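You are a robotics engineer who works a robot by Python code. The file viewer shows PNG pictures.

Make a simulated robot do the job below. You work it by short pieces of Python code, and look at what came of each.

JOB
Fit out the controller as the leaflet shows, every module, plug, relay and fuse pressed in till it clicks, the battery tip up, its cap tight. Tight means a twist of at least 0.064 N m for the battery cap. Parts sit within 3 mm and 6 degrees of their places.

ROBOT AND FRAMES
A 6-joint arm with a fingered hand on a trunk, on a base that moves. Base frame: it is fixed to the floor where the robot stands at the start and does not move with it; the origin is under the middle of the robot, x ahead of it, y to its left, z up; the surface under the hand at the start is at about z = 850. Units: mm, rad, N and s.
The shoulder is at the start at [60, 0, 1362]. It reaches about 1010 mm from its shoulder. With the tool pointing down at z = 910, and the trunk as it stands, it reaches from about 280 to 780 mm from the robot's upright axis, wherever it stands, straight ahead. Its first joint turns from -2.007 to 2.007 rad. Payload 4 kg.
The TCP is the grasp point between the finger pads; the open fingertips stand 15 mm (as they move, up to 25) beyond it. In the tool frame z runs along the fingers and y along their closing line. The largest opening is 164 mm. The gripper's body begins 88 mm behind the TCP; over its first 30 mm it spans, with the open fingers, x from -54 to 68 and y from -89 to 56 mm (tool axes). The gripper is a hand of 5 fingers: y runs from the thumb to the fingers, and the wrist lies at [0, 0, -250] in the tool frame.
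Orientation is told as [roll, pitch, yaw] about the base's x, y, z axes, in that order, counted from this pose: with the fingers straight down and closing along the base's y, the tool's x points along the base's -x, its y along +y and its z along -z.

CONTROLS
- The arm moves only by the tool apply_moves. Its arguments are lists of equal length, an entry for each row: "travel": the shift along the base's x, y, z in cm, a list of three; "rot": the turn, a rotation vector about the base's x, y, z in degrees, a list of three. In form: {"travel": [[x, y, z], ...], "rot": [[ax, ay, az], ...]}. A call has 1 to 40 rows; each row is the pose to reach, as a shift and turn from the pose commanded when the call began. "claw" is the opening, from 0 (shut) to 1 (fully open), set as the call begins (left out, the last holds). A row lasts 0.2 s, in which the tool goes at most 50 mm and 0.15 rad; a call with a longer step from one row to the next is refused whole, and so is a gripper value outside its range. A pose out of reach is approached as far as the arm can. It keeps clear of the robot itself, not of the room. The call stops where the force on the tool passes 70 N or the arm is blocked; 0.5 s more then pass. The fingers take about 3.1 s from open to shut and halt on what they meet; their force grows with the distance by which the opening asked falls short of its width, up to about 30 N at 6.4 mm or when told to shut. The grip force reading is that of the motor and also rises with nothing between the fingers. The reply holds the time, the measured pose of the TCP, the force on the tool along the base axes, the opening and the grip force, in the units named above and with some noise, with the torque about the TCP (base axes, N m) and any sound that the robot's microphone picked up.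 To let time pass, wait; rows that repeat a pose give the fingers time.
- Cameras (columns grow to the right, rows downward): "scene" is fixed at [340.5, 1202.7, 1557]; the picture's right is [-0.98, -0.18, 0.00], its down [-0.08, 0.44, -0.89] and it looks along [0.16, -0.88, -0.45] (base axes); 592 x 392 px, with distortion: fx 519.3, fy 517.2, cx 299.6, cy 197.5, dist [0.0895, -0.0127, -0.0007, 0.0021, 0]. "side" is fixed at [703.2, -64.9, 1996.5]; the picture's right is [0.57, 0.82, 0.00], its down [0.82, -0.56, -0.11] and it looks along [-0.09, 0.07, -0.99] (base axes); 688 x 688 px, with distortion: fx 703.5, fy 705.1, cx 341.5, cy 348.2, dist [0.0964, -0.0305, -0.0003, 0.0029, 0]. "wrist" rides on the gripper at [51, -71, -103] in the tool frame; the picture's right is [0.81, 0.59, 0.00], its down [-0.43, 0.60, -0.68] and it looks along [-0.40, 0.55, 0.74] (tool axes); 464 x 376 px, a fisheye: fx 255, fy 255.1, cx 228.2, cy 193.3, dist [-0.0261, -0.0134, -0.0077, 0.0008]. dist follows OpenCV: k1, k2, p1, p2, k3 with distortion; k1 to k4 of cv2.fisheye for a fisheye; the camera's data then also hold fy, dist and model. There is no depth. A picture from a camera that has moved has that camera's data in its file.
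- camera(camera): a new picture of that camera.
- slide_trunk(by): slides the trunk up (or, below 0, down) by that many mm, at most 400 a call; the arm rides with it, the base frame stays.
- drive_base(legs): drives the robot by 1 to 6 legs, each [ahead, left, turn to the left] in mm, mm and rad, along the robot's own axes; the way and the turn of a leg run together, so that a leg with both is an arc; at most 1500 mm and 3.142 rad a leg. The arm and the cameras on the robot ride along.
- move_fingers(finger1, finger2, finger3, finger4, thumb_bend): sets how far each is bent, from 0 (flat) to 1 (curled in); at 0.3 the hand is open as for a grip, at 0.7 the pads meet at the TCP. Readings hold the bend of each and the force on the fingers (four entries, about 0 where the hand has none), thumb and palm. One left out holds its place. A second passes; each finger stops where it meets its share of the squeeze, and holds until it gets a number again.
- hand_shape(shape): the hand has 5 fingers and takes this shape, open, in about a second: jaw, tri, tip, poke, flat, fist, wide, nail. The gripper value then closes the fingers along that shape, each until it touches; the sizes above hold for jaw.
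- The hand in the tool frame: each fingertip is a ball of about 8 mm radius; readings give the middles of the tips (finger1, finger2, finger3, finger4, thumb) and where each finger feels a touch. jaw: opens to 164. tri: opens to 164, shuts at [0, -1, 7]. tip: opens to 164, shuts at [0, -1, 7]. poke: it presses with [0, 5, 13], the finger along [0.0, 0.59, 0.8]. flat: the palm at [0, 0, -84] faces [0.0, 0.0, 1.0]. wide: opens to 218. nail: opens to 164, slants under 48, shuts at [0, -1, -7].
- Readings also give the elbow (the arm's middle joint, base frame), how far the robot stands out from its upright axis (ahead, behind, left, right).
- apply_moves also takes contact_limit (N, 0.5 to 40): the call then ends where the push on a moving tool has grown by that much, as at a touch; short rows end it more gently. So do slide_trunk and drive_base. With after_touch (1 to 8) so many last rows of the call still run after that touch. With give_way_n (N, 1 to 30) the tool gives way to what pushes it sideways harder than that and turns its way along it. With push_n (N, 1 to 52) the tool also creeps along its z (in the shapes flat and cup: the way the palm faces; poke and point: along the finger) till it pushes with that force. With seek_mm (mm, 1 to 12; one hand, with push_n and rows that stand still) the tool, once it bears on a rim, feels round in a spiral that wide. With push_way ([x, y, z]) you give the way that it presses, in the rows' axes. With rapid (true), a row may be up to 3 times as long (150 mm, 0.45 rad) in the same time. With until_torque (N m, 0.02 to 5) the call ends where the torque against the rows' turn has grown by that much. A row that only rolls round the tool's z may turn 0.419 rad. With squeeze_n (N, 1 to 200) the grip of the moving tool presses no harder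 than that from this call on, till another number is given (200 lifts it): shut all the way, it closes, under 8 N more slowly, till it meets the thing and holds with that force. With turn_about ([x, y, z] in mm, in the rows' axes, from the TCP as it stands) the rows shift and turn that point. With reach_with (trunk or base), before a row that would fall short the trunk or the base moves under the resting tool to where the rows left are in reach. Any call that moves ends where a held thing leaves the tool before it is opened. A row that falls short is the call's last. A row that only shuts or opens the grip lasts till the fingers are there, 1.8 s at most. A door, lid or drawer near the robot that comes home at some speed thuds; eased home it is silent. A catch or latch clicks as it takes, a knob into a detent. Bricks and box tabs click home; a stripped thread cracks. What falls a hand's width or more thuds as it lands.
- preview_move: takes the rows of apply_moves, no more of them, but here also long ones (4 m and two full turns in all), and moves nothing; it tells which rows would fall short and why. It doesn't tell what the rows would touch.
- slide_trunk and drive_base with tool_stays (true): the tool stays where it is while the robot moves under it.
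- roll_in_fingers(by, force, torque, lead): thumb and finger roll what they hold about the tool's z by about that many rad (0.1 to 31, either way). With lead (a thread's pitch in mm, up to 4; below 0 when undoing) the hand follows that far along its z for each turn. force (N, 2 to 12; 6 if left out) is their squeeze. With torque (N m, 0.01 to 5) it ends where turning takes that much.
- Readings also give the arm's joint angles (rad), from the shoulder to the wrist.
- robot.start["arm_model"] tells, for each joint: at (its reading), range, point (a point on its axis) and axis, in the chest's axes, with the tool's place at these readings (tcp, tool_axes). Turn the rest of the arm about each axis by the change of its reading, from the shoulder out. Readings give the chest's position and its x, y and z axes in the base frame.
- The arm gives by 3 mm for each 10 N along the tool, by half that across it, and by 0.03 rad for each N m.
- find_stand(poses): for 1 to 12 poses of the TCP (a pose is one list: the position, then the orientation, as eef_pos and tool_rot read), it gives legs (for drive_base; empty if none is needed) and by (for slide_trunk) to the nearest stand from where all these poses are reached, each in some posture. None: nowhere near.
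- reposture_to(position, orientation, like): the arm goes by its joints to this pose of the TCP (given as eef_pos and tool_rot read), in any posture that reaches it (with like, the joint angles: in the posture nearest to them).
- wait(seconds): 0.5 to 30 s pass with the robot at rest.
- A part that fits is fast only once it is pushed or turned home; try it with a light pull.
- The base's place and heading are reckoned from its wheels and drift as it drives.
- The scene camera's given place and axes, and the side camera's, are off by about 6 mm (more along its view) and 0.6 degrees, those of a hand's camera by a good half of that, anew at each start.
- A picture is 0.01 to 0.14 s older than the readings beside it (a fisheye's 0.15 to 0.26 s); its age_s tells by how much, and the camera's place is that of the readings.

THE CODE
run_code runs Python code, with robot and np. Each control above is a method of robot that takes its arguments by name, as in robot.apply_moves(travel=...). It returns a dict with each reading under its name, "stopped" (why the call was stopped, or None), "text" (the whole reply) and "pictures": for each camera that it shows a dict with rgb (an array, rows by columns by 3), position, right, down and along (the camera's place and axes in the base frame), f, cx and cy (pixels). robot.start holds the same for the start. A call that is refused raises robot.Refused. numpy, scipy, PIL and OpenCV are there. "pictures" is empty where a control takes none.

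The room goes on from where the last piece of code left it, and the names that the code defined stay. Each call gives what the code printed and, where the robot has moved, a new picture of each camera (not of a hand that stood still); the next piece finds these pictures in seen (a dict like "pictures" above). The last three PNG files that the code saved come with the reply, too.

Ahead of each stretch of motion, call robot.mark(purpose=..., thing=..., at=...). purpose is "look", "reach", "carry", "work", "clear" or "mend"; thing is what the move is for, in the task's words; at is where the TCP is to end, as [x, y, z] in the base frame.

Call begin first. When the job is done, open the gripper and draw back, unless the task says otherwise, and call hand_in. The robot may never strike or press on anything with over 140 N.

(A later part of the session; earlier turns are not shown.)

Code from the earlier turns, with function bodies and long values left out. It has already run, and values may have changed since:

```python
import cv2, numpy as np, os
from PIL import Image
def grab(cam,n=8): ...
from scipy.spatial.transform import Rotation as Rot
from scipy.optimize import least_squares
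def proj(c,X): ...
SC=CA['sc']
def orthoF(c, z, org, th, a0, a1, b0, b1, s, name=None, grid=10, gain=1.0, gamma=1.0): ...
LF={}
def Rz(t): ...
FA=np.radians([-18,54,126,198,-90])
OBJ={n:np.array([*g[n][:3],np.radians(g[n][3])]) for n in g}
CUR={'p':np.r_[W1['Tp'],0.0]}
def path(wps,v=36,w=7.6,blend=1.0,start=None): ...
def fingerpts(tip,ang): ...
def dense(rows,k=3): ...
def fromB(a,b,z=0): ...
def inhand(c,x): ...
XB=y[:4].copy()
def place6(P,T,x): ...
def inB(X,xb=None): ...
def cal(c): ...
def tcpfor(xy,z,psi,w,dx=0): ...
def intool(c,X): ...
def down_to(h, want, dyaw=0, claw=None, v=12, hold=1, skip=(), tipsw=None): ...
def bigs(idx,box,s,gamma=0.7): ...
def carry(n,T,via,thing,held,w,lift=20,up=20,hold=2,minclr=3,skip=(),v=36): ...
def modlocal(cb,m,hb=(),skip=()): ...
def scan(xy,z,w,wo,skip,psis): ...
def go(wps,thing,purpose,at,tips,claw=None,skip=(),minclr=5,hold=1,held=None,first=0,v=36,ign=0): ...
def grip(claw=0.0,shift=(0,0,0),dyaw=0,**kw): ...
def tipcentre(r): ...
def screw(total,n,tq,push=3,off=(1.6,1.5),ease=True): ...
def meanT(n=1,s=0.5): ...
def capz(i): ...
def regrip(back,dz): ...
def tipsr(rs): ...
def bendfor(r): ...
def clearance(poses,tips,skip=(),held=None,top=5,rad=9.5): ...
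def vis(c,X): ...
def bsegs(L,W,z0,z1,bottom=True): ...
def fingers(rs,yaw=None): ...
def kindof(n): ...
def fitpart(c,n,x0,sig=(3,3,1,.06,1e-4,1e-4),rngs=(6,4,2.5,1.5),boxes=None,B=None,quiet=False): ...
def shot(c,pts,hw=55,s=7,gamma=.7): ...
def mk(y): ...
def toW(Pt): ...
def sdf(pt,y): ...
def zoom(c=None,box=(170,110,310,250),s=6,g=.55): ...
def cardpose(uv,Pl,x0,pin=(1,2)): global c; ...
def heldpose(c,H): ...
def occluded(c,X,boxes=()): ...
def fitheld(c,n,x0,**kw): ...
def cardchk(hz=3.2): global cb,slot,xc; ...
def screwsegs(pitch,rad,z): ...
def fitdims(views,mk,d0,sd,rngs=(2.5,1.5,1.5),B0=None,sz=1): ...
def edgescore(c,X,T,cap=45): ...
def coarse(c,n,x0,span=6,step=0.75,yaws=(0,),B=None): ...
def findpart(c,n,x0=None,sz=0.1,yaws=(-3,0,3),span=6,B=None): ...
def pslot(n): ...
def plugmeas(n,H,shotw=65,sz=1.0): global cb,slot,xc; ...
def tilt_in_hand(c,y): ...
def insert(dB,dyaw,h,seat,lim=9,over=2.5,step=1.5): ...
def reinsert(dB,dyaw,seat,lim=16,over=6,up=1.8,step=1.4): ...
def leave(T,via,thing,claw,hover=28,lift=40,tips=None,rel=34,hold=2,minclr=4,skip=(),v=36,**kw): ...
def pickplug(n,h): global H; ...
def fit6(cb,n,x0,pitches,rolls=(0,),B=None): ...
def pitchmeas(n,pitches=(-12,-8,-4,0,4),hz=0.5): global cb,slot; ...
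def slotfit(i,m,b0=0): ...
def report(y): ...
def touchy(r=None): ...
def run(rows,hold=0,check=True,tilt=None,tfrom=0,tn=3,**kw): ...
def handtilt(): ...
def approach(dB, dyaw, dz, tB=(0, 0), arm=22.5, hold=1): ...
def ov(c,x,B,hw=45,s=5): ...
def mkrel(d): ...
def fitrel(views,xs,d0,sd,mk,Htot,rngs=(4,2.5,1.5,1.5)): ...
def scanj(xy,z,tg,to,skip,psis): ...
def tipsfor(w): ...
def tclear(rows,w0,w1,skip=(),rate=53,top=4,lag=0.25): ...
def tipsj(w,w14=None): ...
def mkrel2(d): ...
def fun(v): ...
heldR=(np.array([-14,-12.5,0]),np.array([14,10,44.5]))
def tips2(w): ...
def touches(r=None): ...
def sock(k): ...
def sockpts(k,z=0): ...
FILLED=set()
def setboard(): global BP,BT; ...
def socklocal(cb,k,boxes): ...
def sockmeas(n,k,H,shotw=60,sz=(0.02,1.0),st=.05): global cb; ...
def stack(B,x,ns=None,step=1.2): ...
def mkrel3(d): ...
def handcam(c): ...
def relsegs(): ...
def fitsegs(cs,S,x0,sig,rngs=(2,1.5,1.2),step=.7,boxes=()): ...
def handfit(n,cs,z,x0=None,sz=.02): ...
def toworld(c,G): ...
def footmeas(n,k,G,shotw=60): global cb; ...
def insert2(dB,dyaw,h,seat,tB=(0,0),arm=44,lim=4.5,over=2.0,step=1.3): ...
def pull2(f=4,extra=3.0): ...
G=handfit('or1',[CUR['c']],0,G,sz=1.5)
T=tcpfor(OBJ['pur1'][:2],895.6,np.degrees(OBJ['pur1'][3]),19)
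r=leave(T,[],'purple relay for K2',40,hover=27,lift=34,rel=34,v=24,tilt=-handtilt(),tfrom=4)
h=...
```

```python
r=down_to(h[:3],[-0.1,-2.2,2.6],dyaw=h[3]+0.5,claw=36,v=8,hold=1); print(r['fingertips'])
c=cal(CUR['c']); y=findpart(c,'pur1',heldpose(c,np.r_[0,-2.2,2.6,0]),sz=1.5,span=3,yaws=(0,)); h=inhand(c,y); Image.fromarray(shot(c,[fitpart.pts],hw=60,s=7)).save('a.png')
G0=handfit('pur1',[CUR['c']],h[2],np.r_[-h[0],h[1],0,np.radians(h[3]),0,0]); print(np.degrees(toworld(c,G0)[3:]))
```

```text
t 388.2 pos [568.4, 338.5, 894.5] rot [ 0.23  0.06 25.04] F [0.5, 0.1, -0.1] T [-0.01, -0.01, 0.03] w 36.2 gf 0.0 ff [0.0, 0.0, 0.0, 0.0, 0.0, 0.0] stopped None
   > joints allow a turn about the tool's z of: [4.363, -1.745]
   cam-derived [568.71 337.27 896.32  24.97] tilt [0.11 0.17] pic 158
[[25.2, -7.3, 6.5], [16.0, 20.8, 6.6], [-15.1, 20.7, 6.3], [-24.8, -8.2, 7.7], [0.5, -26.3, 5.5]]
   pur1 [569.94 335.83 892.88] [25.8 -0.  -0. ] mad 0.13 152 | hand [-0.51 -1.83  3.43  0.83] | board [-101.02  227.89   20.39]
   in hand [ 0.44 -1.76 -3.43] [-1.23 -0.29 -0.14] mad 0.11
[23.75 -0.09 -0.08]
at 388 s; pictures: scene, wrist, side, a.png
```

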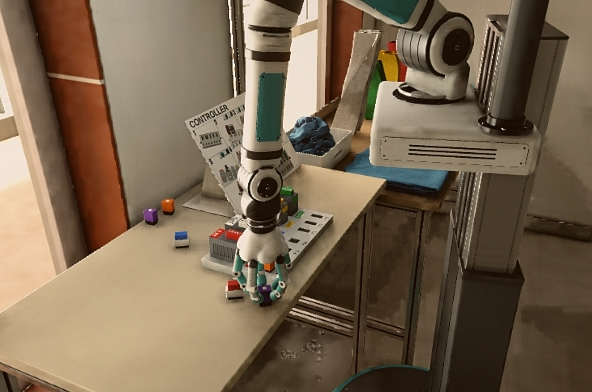

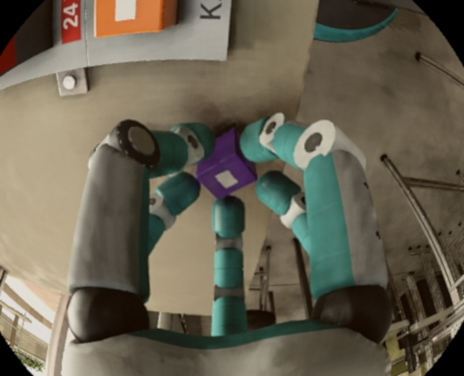

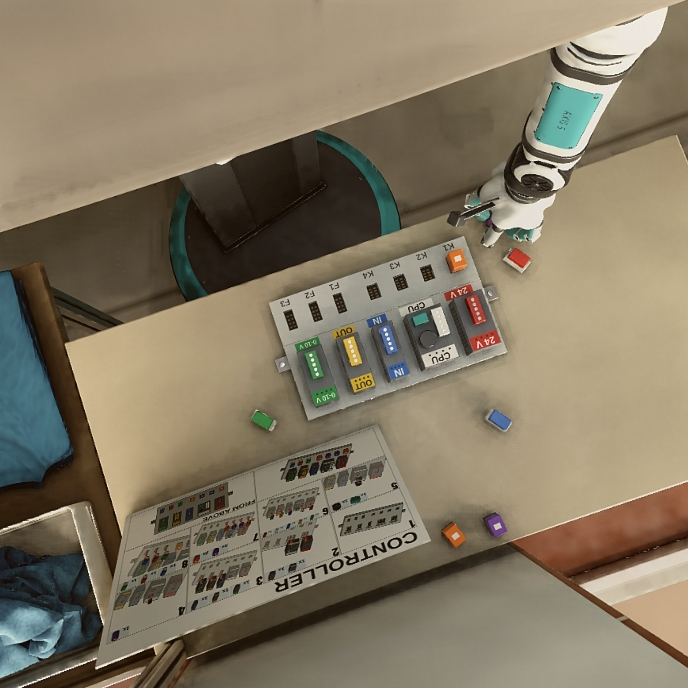

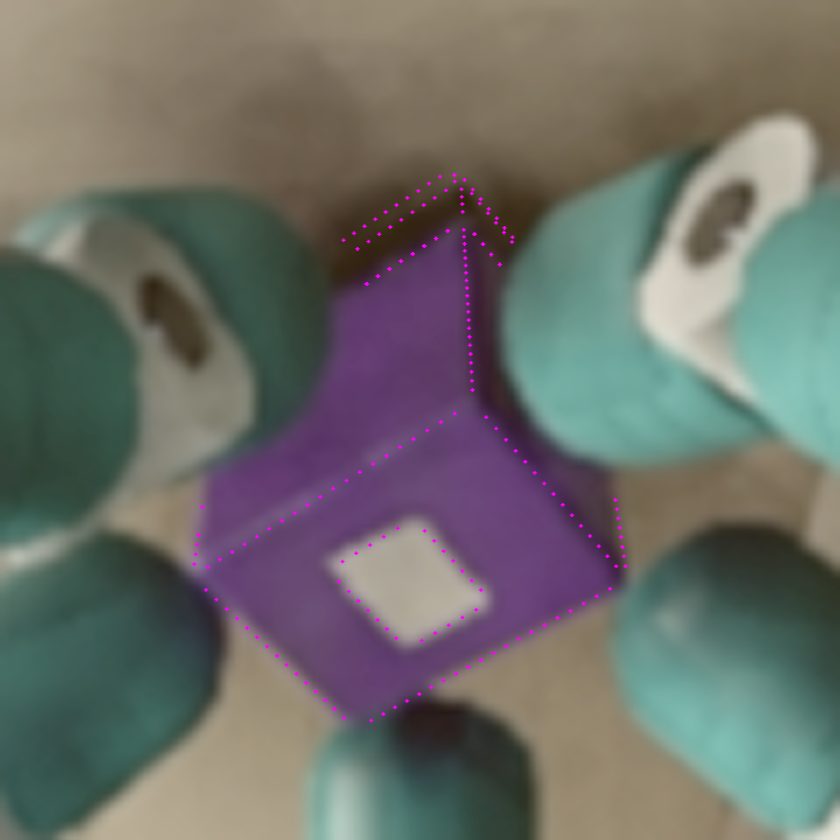

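```python
r=grip(0.0); print(touches())
G=handfit('pur1',[CUR['c']],1.4,G0); Image.fromarray(fitsegs.im[0]).save('b.png')
def hoverpose(G,k,Ht,h,near=-15,dyawbias=0):
    # TCP pose and tilt that put the held part upright with its foot h over the socket
    psi=np.degrees(XB[3]-G[3])+dyawbias; psi+=180*round((near-psi)/180); Rh=Rz(np.radians(psi)); tw=-(Rh@np.r_[G[4:6],0]); R=Rot.from_rotvec(tw).as_matrix()@Rh
    foot=place6(np.array([[0,0,-Ht]]),np.zeros((1,3)),G)[0][0]; return np.r_[sock(k)+[0,0,h]-R@foot,psi],np.degrees(tw[:2])
def carry2(n,T,tw,via,thing,held,w,lift=20,up=20,hold=2,minclr=3,skip=(),v=36):
    p=CUR['p']; rows=path([p+[0,0,lift,0]]+via+[T+[0,0,up,0],T],v=v)
    cl=clearance(dense(rows)[3:],tips2(w),skip=[n,'table',*skip],held=held); print(T,tw,len(rows),cl)
    if cl[0][1][0]<minclr: print('NOT MOVED'); return None
    # the present tilt rides round with the turn; add what is needed before the turn
    dpsi=np.radians(T[3]-p[3]); t=(Rz(-dpsi)@np.r_[tw,0])[:2]-handtilt()
    robot.mark(purpose='carry',thing=thing,at=[float(v) for v in T[:3]])
    return run(rows,hold=hold,tilt=t,tfrom=2,tn=4)
if np.abs(np.degrees(G[4:])).max()<4 and min(r['finger_force'][:4] if 'finger_force' in r else [9])>5:
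    T,tw=hoverpose(G,'K2',43,5.5,dyawbias=-0.5)
    via=[np.r_[fromB(-96,200)[:2],962,14],np.r_[fromB(-66,100)[:2],966,-11]]
    r=carry2('pur1',T,tw,via,'purple relay to K2',heldR,19,lift=30,up=26,minclr=3,v=30)
    if r is not None:
        G=handfit('pur1',[CUR['c']],1.4,G); m=footmeas('pur1','K2',G)
```

```text
t 389.8 pos [568.2, 338.3, 894.3] rot [ 0.23  0.06 25.04] F [0.6, -0.3, 1.6] T [-0.02, 0.01, 0.03] w 22.9 gf 21.8 ff [19.3, 15.9, 15.8, 20.1, 20.7, 0.1] stopped None
   > mean force: [0.08, -0.03, 0.71]
   > touch: [[14.0, -6.0, 6.2], [8.1, 9.7, 6.2], [-8.5, 8.5, 5.1], [-14.7, -5.0, 6.7], [0.0, -11.7, 5.6]]
   > joints allow a turn about the tool's z of: [4.363, -1.745]
   cam-derived [568.52 337.07 896.02  24.97] tilt [0.11 0.17] pic 159
   tips [[18.1, -6.0, 5.5], [9.1, 14.7, 5.2], [-8.7, 13.4, 5.2], [-18.0, -5.2, 6.1], [0.5, -17.1, 5.3]] [0.64, 0.66, 0.66, 0.65, 0.64]
[-0.35 -1.3   0.05 -1.53 28.7  20.8 ]
   in hand [ 0.06 -1.64 -1.4 ] [ 0.24  1.16 -1.49] mad 0.14
[572.42 195.42 922.36 -15.84] [-0.71  1.75] 10 [('board', (5.4, 'held', 26)), ('or1', (10.7, 'f2', 26)), ('pwhite', (13.1, 'f4', 26)), ('cpu', (15.3, 'f4', 26)), ('fred', (19.1, 'f4', 0))]
t 392.7 pos [575.4, 196.7, 921.7] rot [ -1.32   1.38 -15.41] F [-0.3, -0.1, -0.5] T [-0.01, -0.01, -0.03] w 23.6 gf 22.1 ff [21.4, 16.7, 16.9, 22.5, 22.8, 0.0] stopped None
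   > mean force: [0.24, -0.04, -0.31]
   > touch: [[13.7, -5.4, 6.4], [10.0, 8.5, 6.2], [-9.0, 8.2, 4.8], [-14.0, -5.4, 5.8], [0.6, -13.6, 6.2]]
   > joints allow a turn about the tool's z of: [4.014, -2.269]
   cam-derived [573.68 195.53 921.46 -15.48] tilt [-0.76  1.75] pic 160
   in hand [ 0.21 -2.32 -1.4 ] [ 0.21  2.   -0.04] mad 0.12
   board fit: cam shift [-1.06 -1.37  0.12] [0.01 0.09 0.2 ] n 540 mad 0.25
   socket local [-0.12 -0.06] 0.04 mad 0.16 197
      {'foot': array([-0.34, -1.2 ,  4.75]), 'top': array([ 0.81, -1.79, 47.73]), 'dyaw': np.float64(0.011492620011566146), 'tB': array([0.78, 1.53])} 
      touch [-0.15 -2.62  0.3  -2.1  27.7  21.95]
at 393 s; pictures: scene, wrist, side, b.png, a.png
```

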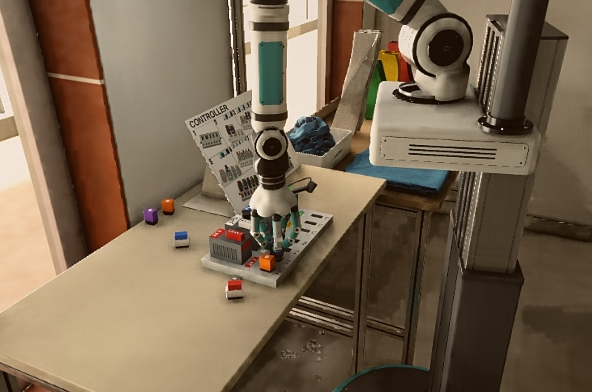

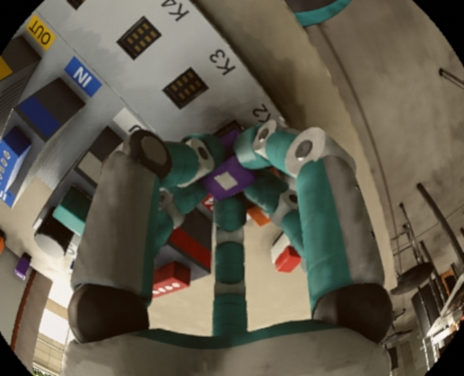

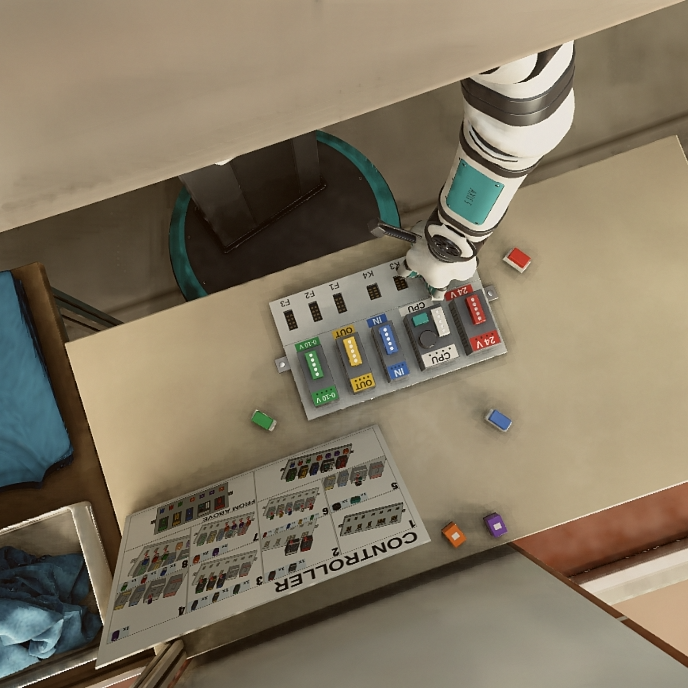

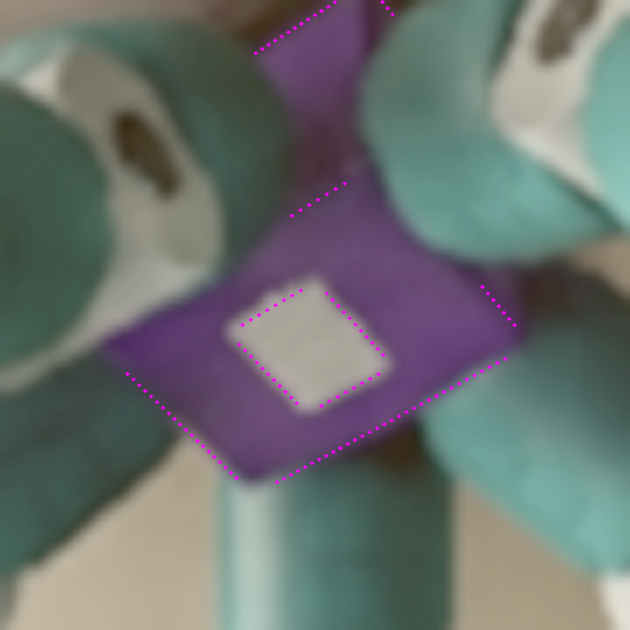

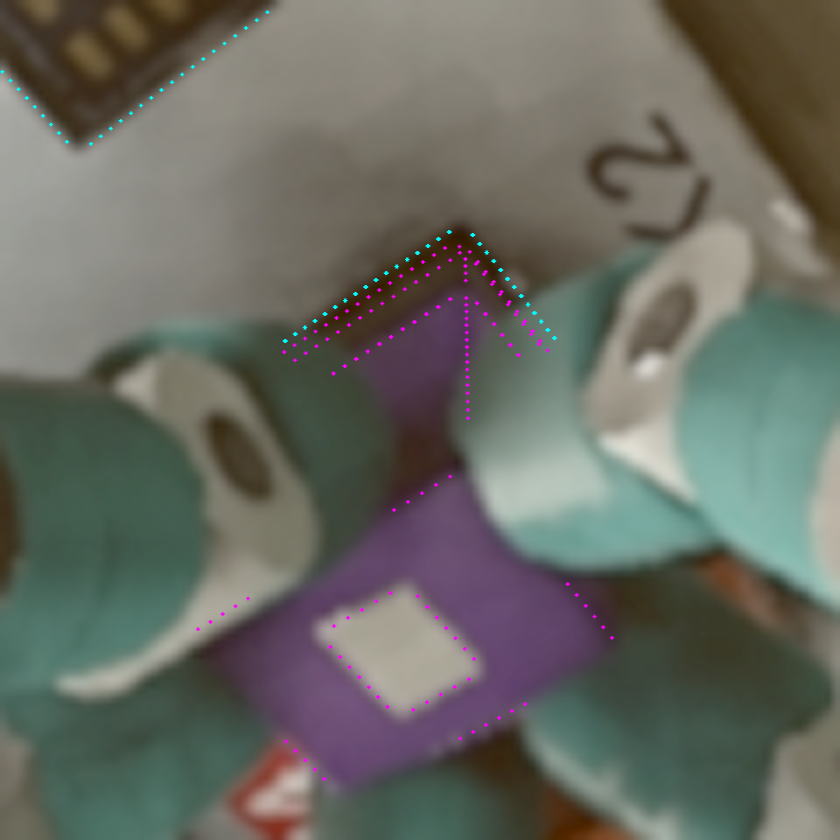

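```python
robot.mark(purpose='work',thing='purple relay into K2',at=[573.,196.,909.])
r=insert2((0.1,1.2),-0.2,4.75,7.4,tB=(-0.6,-1.1),lim=5)
G=handfit('pur1',[CUR['c']],1.4,G); m=footmeas('pur1','K2',G)
```

```text
t 395.1 pos [573.6, 198.1, 913.5] rot [ -1.66   0.29 -15.87] F [-0.8, 0.6, 0.9] T [0.04, -0.02, -0.02] w 23.5 gf 22.1 ff [21.5, 16.6, 16.7, 22.4, 23.6, 0.0] stopped stopped in row 10: the force on the tool changed by as much as was asked; the commanded pose now lies on the row's line, as far along as the tool got
   > touch: [[14.3, -6.8, 5.6], [9.8, 9.0, 7.2], [-8.9, 9.5, 4.9], [-14.5, -5.8, 5.8], [0.9, -12.6, 6.3]]
   > joints allow a turn about the tool's z of: [3.665, -3.142]
   > stopped in row 10: the force on the tool changed by as much as was asked; the commanded pose now lies on the row's line, as far along as the tool got
   cam-derived [573.21 196.92 913.45 -15.97] tilt [-1.59  0.84] pic 161
   sunk 8.0 of 12.2 no sound
   in hand [ 0.19 -2.75 -1.4 ] [-0.15  2.18  0.05] mad 0.10
   board fit: cam shift [-0.72 -0.7  -0.06] [-0.03  0.13  0.14] n 495 mad 0.21
   socket local [-0.15  0.02] 0.08 mad 0.11 128
      {'foot': array([-0.25, -0.07, -3.4 ]), 'top': array([ 0.16, -0.34, 39.59]), 'dyaw': np.float64(-0.8883347030688498), 'tB': array([0.36, 0.54])} 
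      touch [-0.1  -1.67  0.6  -2.12 28.8  21.85]
at 395 s; pictures: scene, wrist, side, a.png
```

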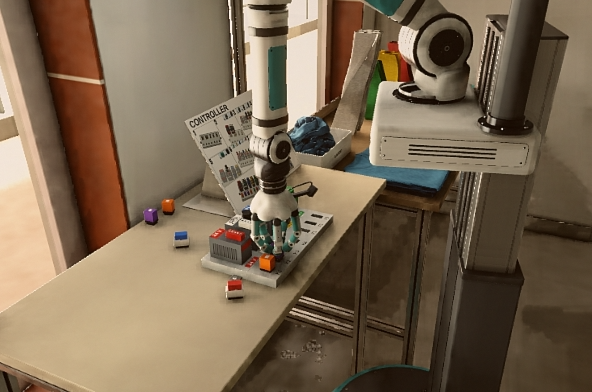

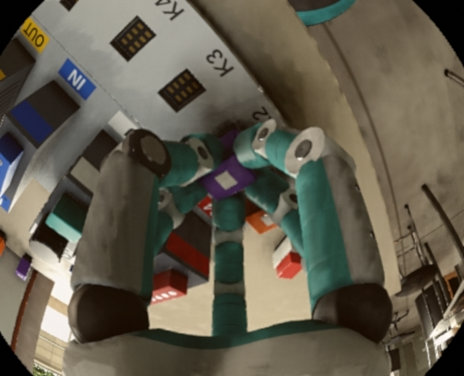

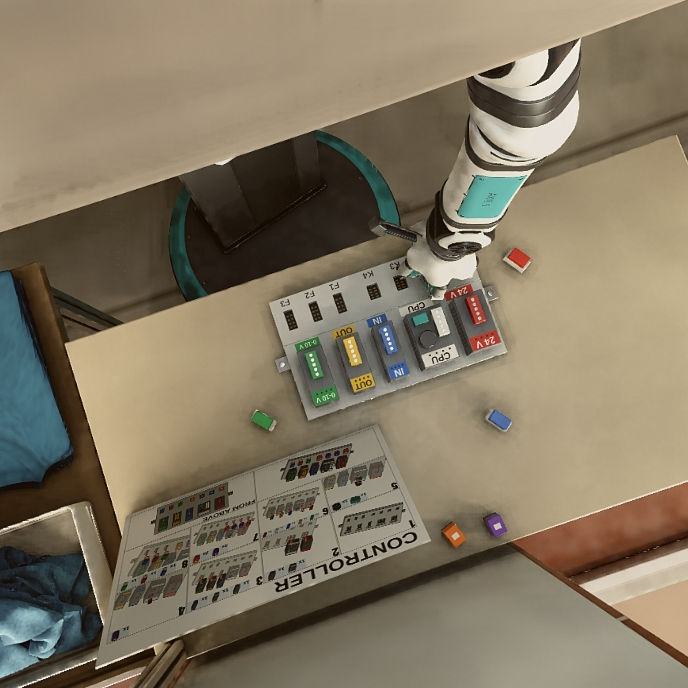

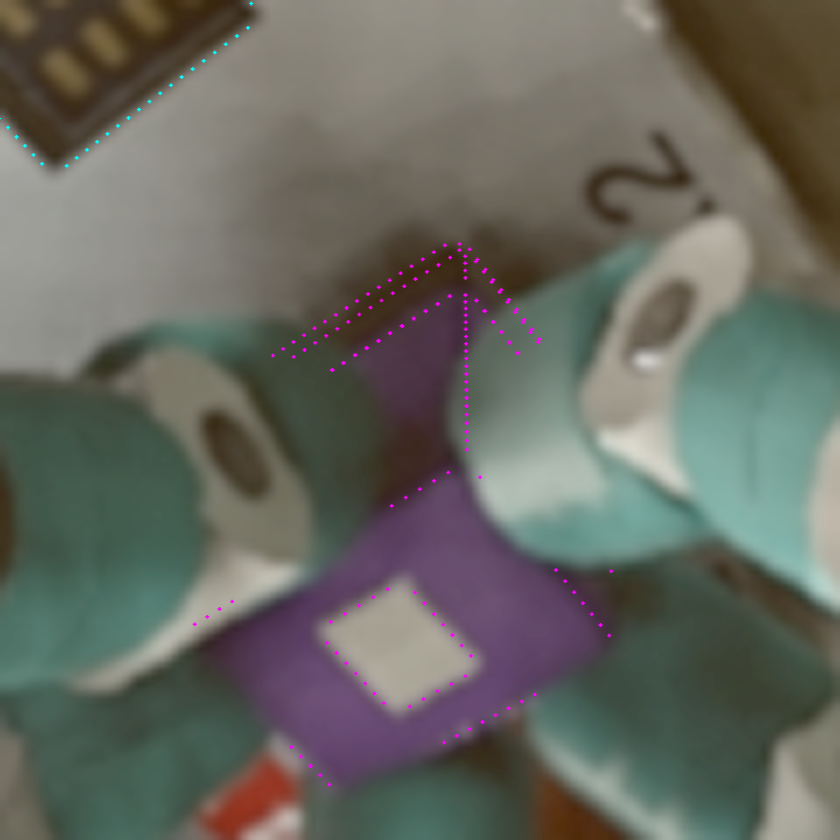

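```python
r=insert2((0,0.2),0,0,4.2,lim=21,over=8,step=1.6)
if 'snap' in r['text']:
    r=pull2()
G=handfit('pur1',[CUR['c']],0.3,G,sz=1.5); m=footmeas('pur1','K2',G)
```

```text
t 397.6 pos [573.5, 198.3, 906.0] rot [ -1.78   0.46 -15.87] F [0.0, 0.2, 16.9] T [-0.03, -0.01, -0.02] w 24.4 gf 22.0 ff [22.7, 17.7, 17.6, 24.1, 22.9, 0.0] stopped None
   > touch: [[14.8, -6.1, 5.8], [8.8, 9.4, 5.9], [-8.1, 9.3, 5.1], [-13.9, -4.2, 6.3], [0.4, -13.4, 5.1]]
   > joints allow a turn about the tool's z of: [3.491, -4.014]
   > heard: snap
   cam-derived [573.55 197.17 906.7  -15.95] tilt [-1.47  0.81] pic 162
   sunk 6.8 of 4.2 SNAP
t 399.0 pos [574.3, 196.2, 906.7] rot [ -1.78   0.29 -15.99] F [-1.1, -0.8, -3.5] T [-0.03, 0.0, -0.01] w 24.5 gf 21.6 ff [22.0, 16.7, 16.4, 22.5, 20.9, 0.0] stopped stopped in row 4: the force on the tool changed by as much as was asked; the commanded pose now lies on the row's line, as far along as the tool got
   > touch: [[14.8, -6.4, 5.3], [9.1, 9.5, 5.4], [-7.5, 8.6, 5.3], [-13.7, -4.6, 5.1], [-0.1, -12.7, 4.7]]
   > joints allow a turn about the tool's z of: [3.491, -3.491]
   > stopped in row 4: the force on the tool changed by as much as was asked; the commanded pose now lies on the row's line, as far along as the tool got
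   cam-derived [573.06 196.62 907.88 -16.  ] tilt [-1.57  0.83] pic 163
   rose 1.18 Fz -3.5
   in hand [-0.46 -3.01 -0.08] [-0.09  2.91  0.7 ] mad 0.14
   board fit: cam shift [-0.66 -0.56 -0.94] [-0.06  0.12  0.2 ] n 478 mad 0.20
   socket local [-0.22  0.01] 0.14 mad 0.10 128
      {'foot': array([-1.31,  0.08, -8.52]), 'top': array([-0.45, -0.74, 34.47]), 'dyaw': np.float64(-0.8062477233576857), 'tB': array([1.09, 1.15])} 
      touch [ 0.55 -1.82  0.2  -2.17 28.5  21.75]
at 399 s; pictures: scene, wrist, side, a.png
```

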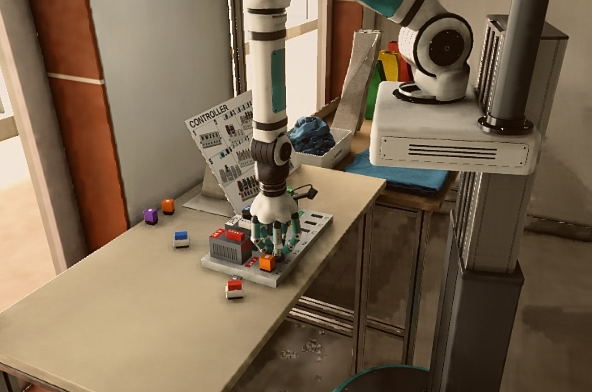

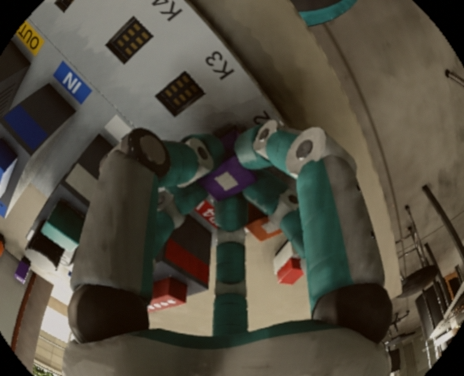

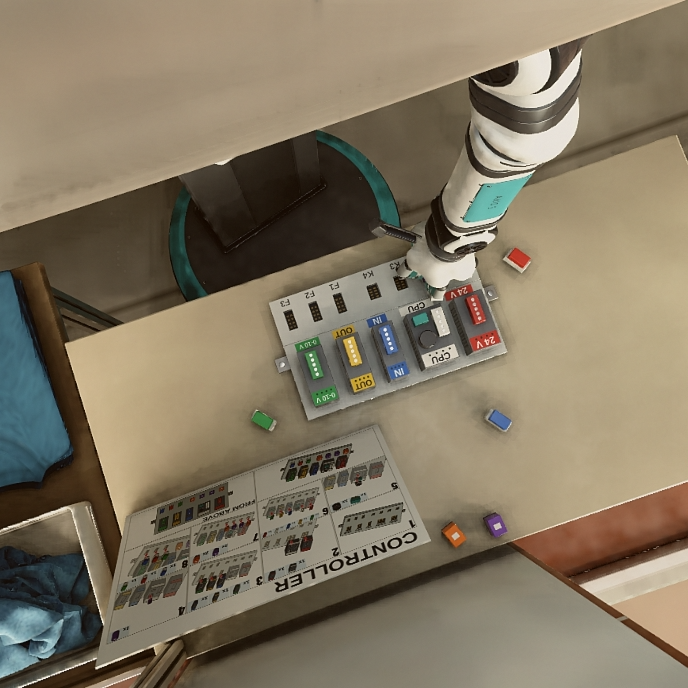

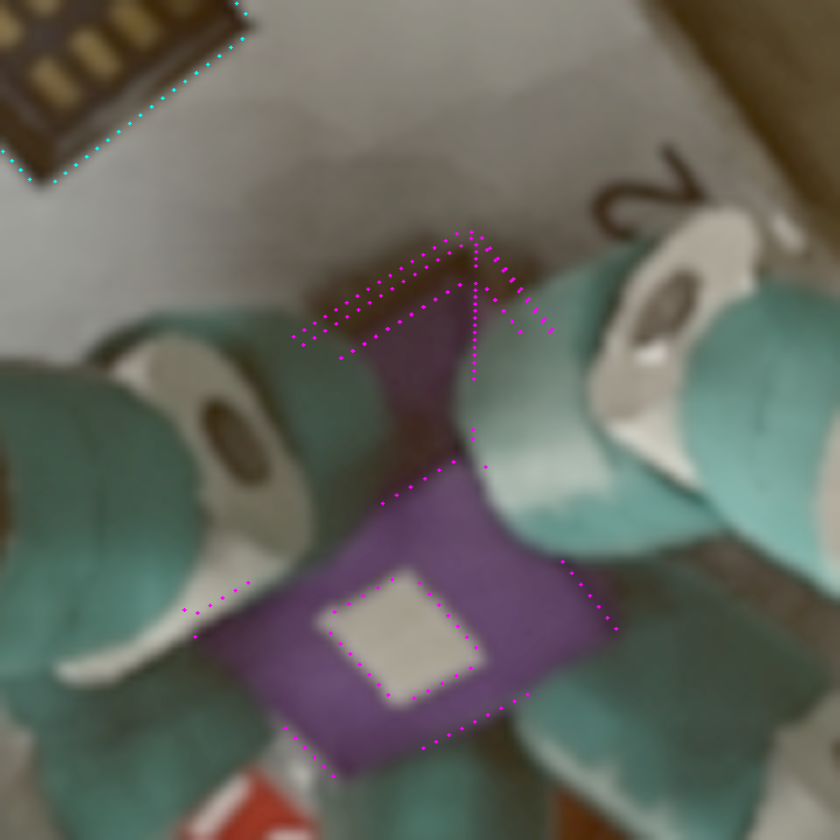

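```python
OBJ['pur1']=np.r_[sock('K2')+[0,0,35.4],XB[3]]; FILLED.add('K2'); setboard()
for w in (33,35,38): print(w,clearance([CUR['m']],tipsj(w),skip=['board'],top=4,rad=8.5))
T=tcpfor(OBJ['pur2'][:2],895.6,-9.3,21)
via=[np.r_[fromB(-35,88)[:2],982,-15],np.r_[fromB(110,76)[:2],985,-13],np.r_[fromB(310,57)[:2],962,-10]]
r=leave(T,via,'purple relay for K3',35,hover=26,lift=36,rel=29,v=38,tilt=-handtilt(),tfrom=4)
if r is not None:
    c=cal(CUR['c']); y=findpart(c,'pur2',span=5,yaws=(-3,0,3)); h=inhand(c,y); print(h)
    Image.fromarray(shot(c,[fitpart.pts],hw=60,s=7)).save('a.png')
```

```text
33 [('or1', (-0.6, 'f2', 0)), ('pur1', (0.9, 'f1', 0)), ('pwhite', (4.8, 'f4', 0)), ('cpu', (6.0, 'f4', 0))]
35 [('or1', (-0.9, 'f2', 0)), ('pur1', (1.9, 'f1', 0)), ('pwhite', (4.3, 'f4', 0)), ('cpu', (5.5, 'f4', 0))]
38 [('or1', (-1.0, 'f2', 0)), ('pur1', (3.3, 'f1', 0)), ('pwhite', (3.5, 'f4', 0)), ('cpu', (4.6, 'f4', 0))]
[953.62  52.93 895.6   -9.3 ] 17 [('pur1', (7.7, 'f1', 0)), ('or1', (10.1, 'f2', 0)), ('pwhite', (12.2, 'f4', 0))] [('leaflet', (11.7, 'cam', 28)), ('pur2', (14.5, 'f1', 35)), ('cap', (16.2, 'f5', 5)), ('pwhite', (17.9, 'f4', 0))]
t 404.1 pos [948.2, 54.3, 919.4] rot [-0.4  -1.38 -9.63] F [-25.1, 5.5, 5.2] T [-0.35, -1.25, -0.35] w 33.4 gf 0.0 ff [0.0, 0.1, 0.1, 25.3, 0.0, 0.0] stopped None
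   > mean force: [-21.27, 4.82, 5.78]
   > touch: [-, -, -, [-59.7, -18.1, -38.0], -]
   > joints allow a turn about the tool's z of: [4.363, -1.396]
   cam-derived [947.58  55.79 920.78  -9.48] tilt [-0.63 -1.31] pic 164
   pur2 [952.07  51.35 892.96] [-11.02  -0.    -0.  ] mad 0.14 92 | hand [-4.49 -3.45 27.97 -1.55] | board [342.03  52.77  20.47]
[-4.49 -3.45 27.97 -1.55]
at 404 s; pictures: scene, wrist, side, a.png
```

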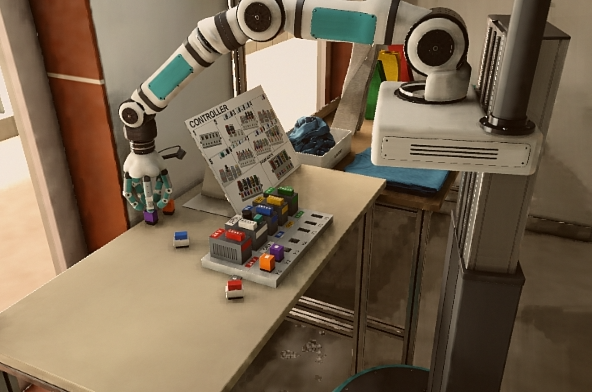

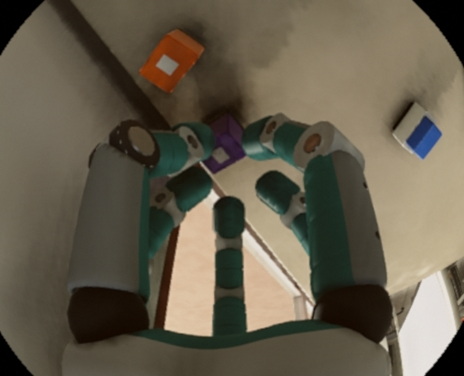

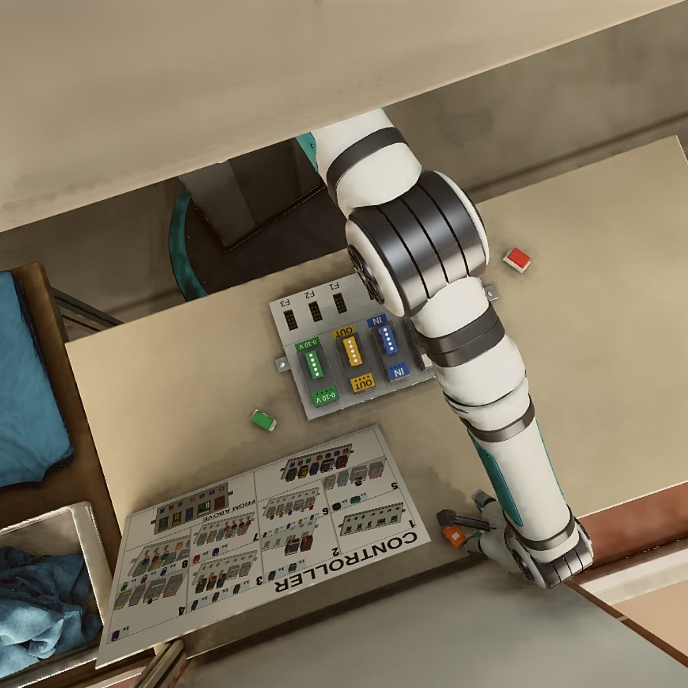

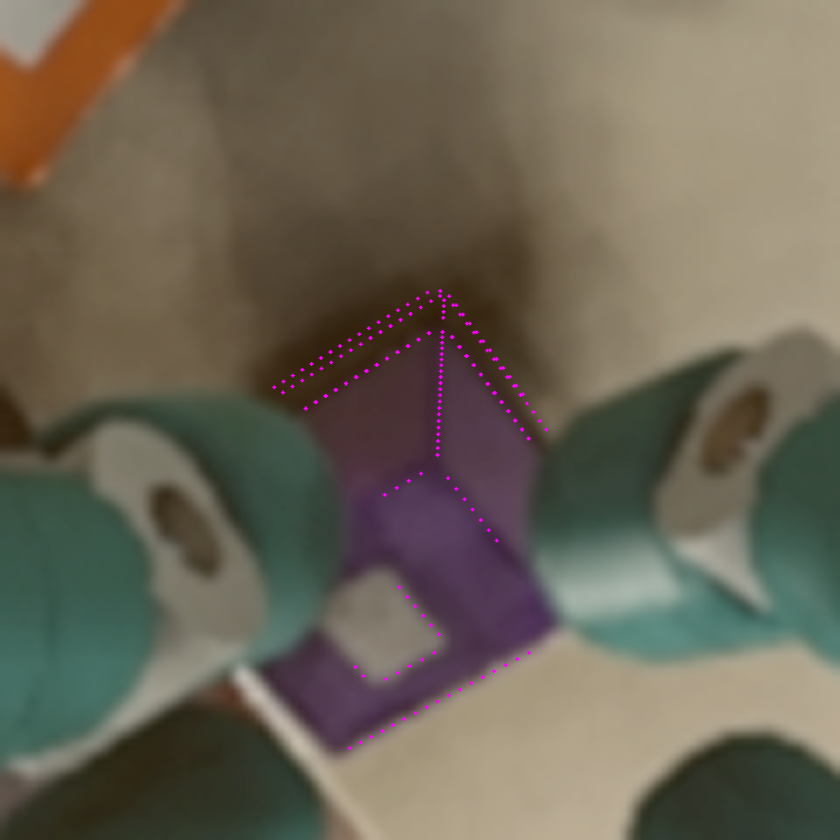

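```python
c=cal(CUR['c']); r=CUR['c']['rd']; print(r['fingertips'],r['bend'])
Pw=c['Tp']+c['TR']@np.array([-59.7,-18.1,-38.0]); print('touch',Pw,inB(Pw))
print(fingerpts(np.array(r['fingertips'][3]),FA[3]))
im=orthoF(c,850.1,XB[:2],XB[3],230,430,-130,170,4,None,grid=20,gamma=.6); Image.fromarray(im).save('a.png')
Image.fromarray(zoom(c,(0,0,464,376),s=3,g=.55)).save('b.png')
sc=grab('scene',10); Image.fromarray(zoom(sc,(100,70,310,250),s=6,g=.7)).save('c.png')
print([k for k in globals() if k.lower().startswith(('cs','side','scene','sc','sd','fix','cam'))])
```

```text
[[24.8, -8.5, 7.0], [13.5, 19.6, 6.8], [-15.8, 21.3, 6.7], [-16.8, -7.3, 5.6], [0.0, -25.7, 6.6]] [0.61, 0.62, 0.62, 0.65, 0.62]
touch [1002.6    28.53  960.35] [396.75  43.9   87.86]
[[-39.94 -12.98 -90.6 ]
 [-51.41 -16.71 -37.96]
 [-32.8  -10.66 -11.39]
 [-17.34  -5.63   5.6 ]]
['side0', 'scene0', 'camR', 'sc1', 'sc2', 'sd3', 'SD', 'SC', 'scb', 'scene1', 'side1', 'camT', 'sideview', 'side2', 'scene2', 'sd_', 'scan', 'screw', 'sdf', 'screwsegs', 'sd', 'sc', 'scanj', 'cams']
at 404 s; pictures: a.png, b.png, c.png
```

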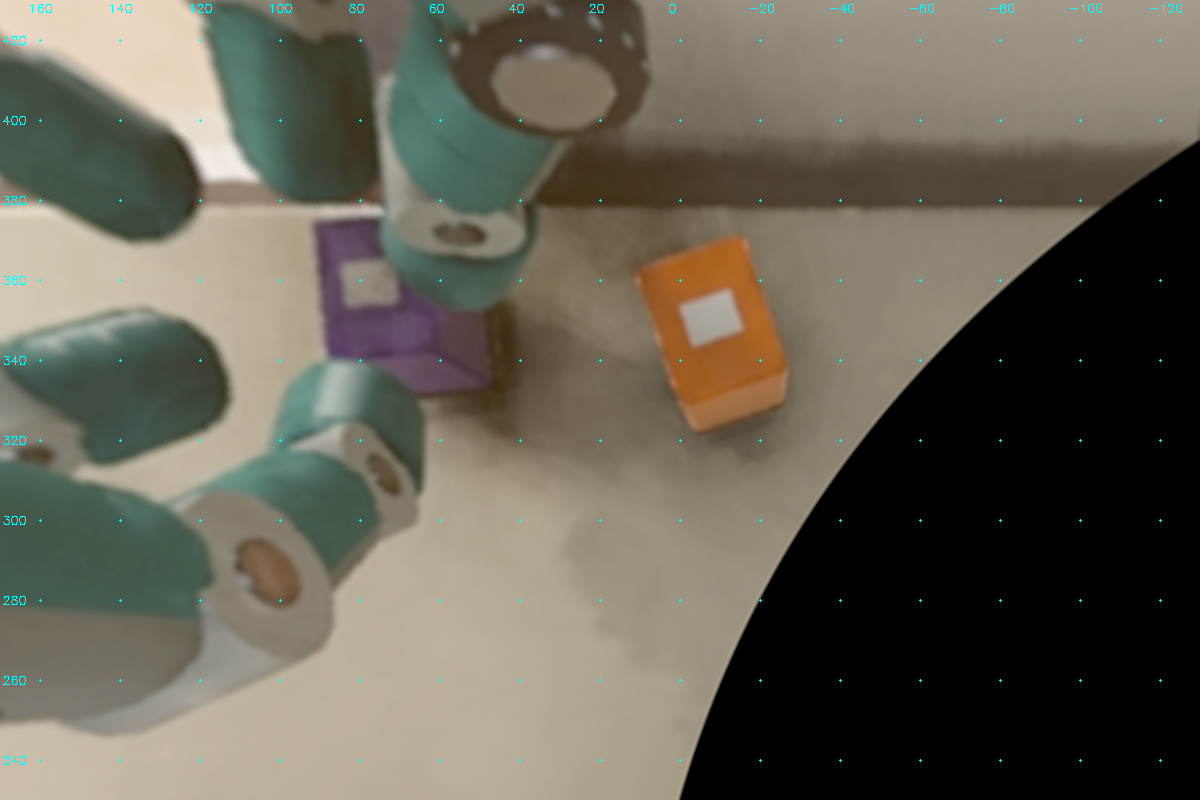

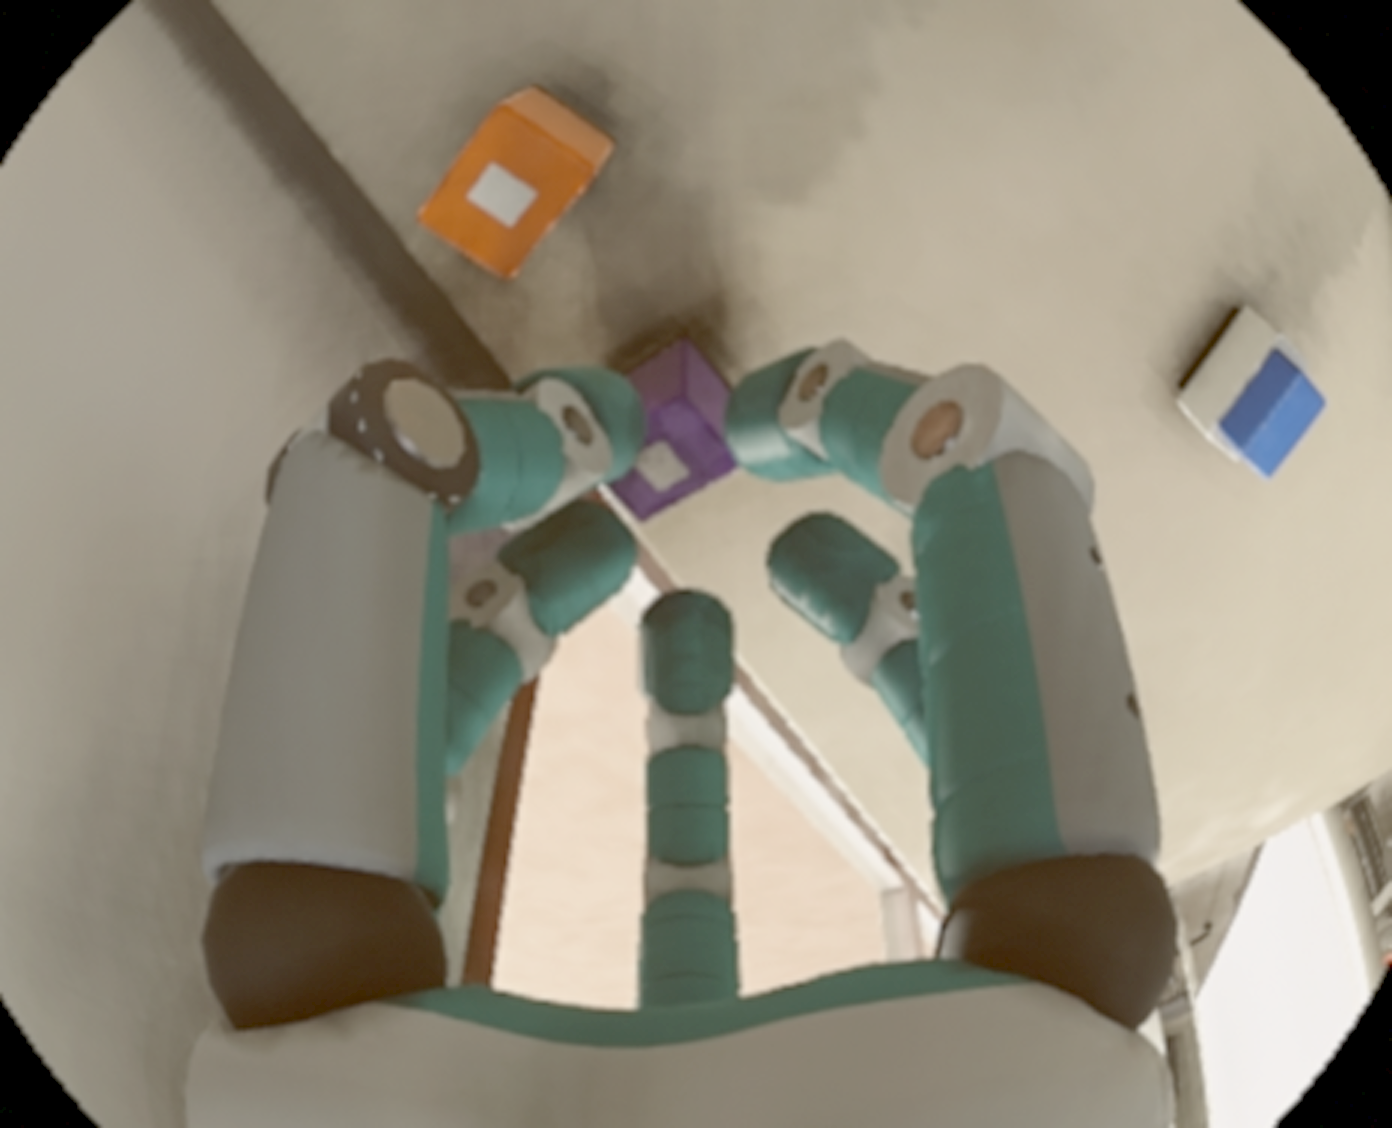

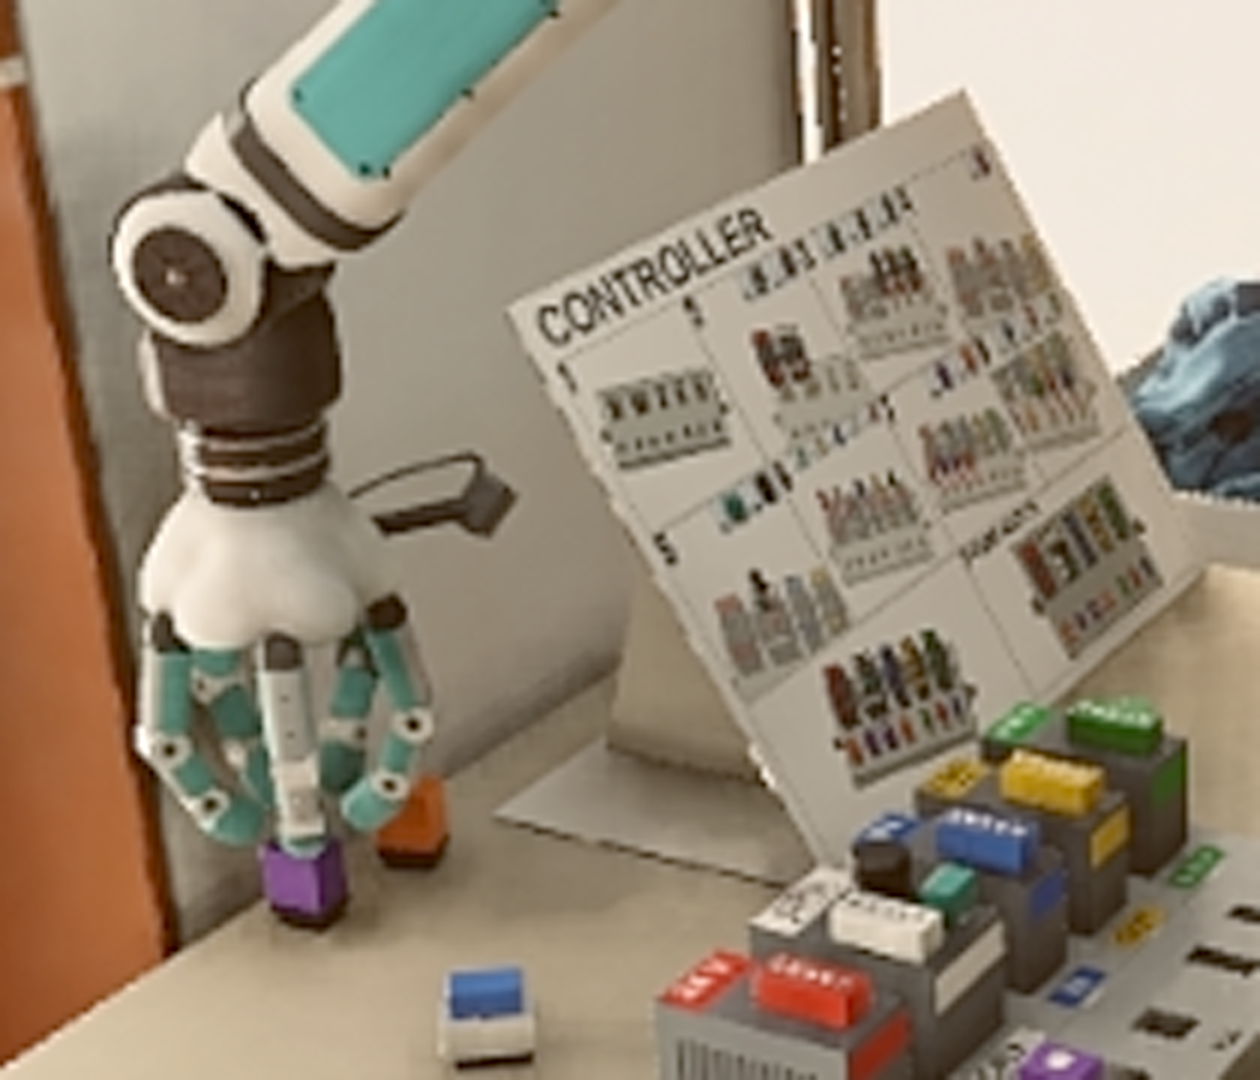

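```python
print(type(SC), [k for k in SC.keys()] if isinstance(SC,dict) else SC)
pts=np.array([OBJ['pur2'][:3],OBJ['or2'][:3],OBJ['fblue'][:3],LF['TL'],LF['TR'],OBJ['pred'][:3],OBJ['pgreen'][:3]])
for nm,cc in (('SC',SC),('raw',sc)):
    try: print(nm,((proj(cc,pts)-[100,70]+0.5)*6).round())
    except Exception as e: print(nm,e)
def rayz(c,uv,z):
    s=least_squares(lambda q:proj(c,np.array([[q[0],q[1],z]]))[0]-uv,[850,-50]); return np.r_[s.x,z]
for nm,uv,z in [('plate corner',(497,815),852),('plate near',(790,885),852),('block bl',(608,748),853),('block bottom near',(765,795),853)]:
    print(nm,inB(rayz(SC,np.array(uv)/6+[99.5,69.5],z)))
print({k:inB(v) for k,v in LF.items()})
c=cal(CUR['c']); OBJ['or2'][2]=893; y=findpart(c,'or2',span=5,yaws=(-3,0,3))
```

```text
<class 'dict'> ['position', 'right', 'down', 'along', 'f', 'cx', 'cy', 'fy', 'dist', 'model', 'age_s', 'rgb', 'f32', 'r', 'g']
SC [[ 306.  850.]
 [ 408.  794.]
 [ 494.  987.]
 [ 507.  316.]
 [ 958.   94.]
 [ 821.  979.]
 [1117.  716.]]
raw [[ 308.  839.]
 [ 411.  784.]
 [ 496.  977.]
 [ 513.  306.]
 [ 966.   88.]
 [ 824.  973.]
 [1121.  712.]]
plate corner [337.8  -73.1  -20.49]
plate near [169.75 -70.81 -20.49]
block bl [ 329.92 -155.35  -19.49]
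block bottom near [ 228.93 -143.27  -19.49]
{'TL': array([289.53, -63.45, 244.01]), 'TR': array([ 295.97, -484.46,  242.06]), 'BR': array([ 148.86, -486.4 ,  -21.34]), 'BL': array([141.85, -65.66, -15.24])}
   or2 [928.95  -8.35 893.11] [ 2.42  0.   -0.  ] mad 0.24 172 | hand [  8.49 -66.14  27.94  11.9 ] | board [335.25 -10.89  20.62]
at 404 s; pictures: none, as the robot has not moved
```

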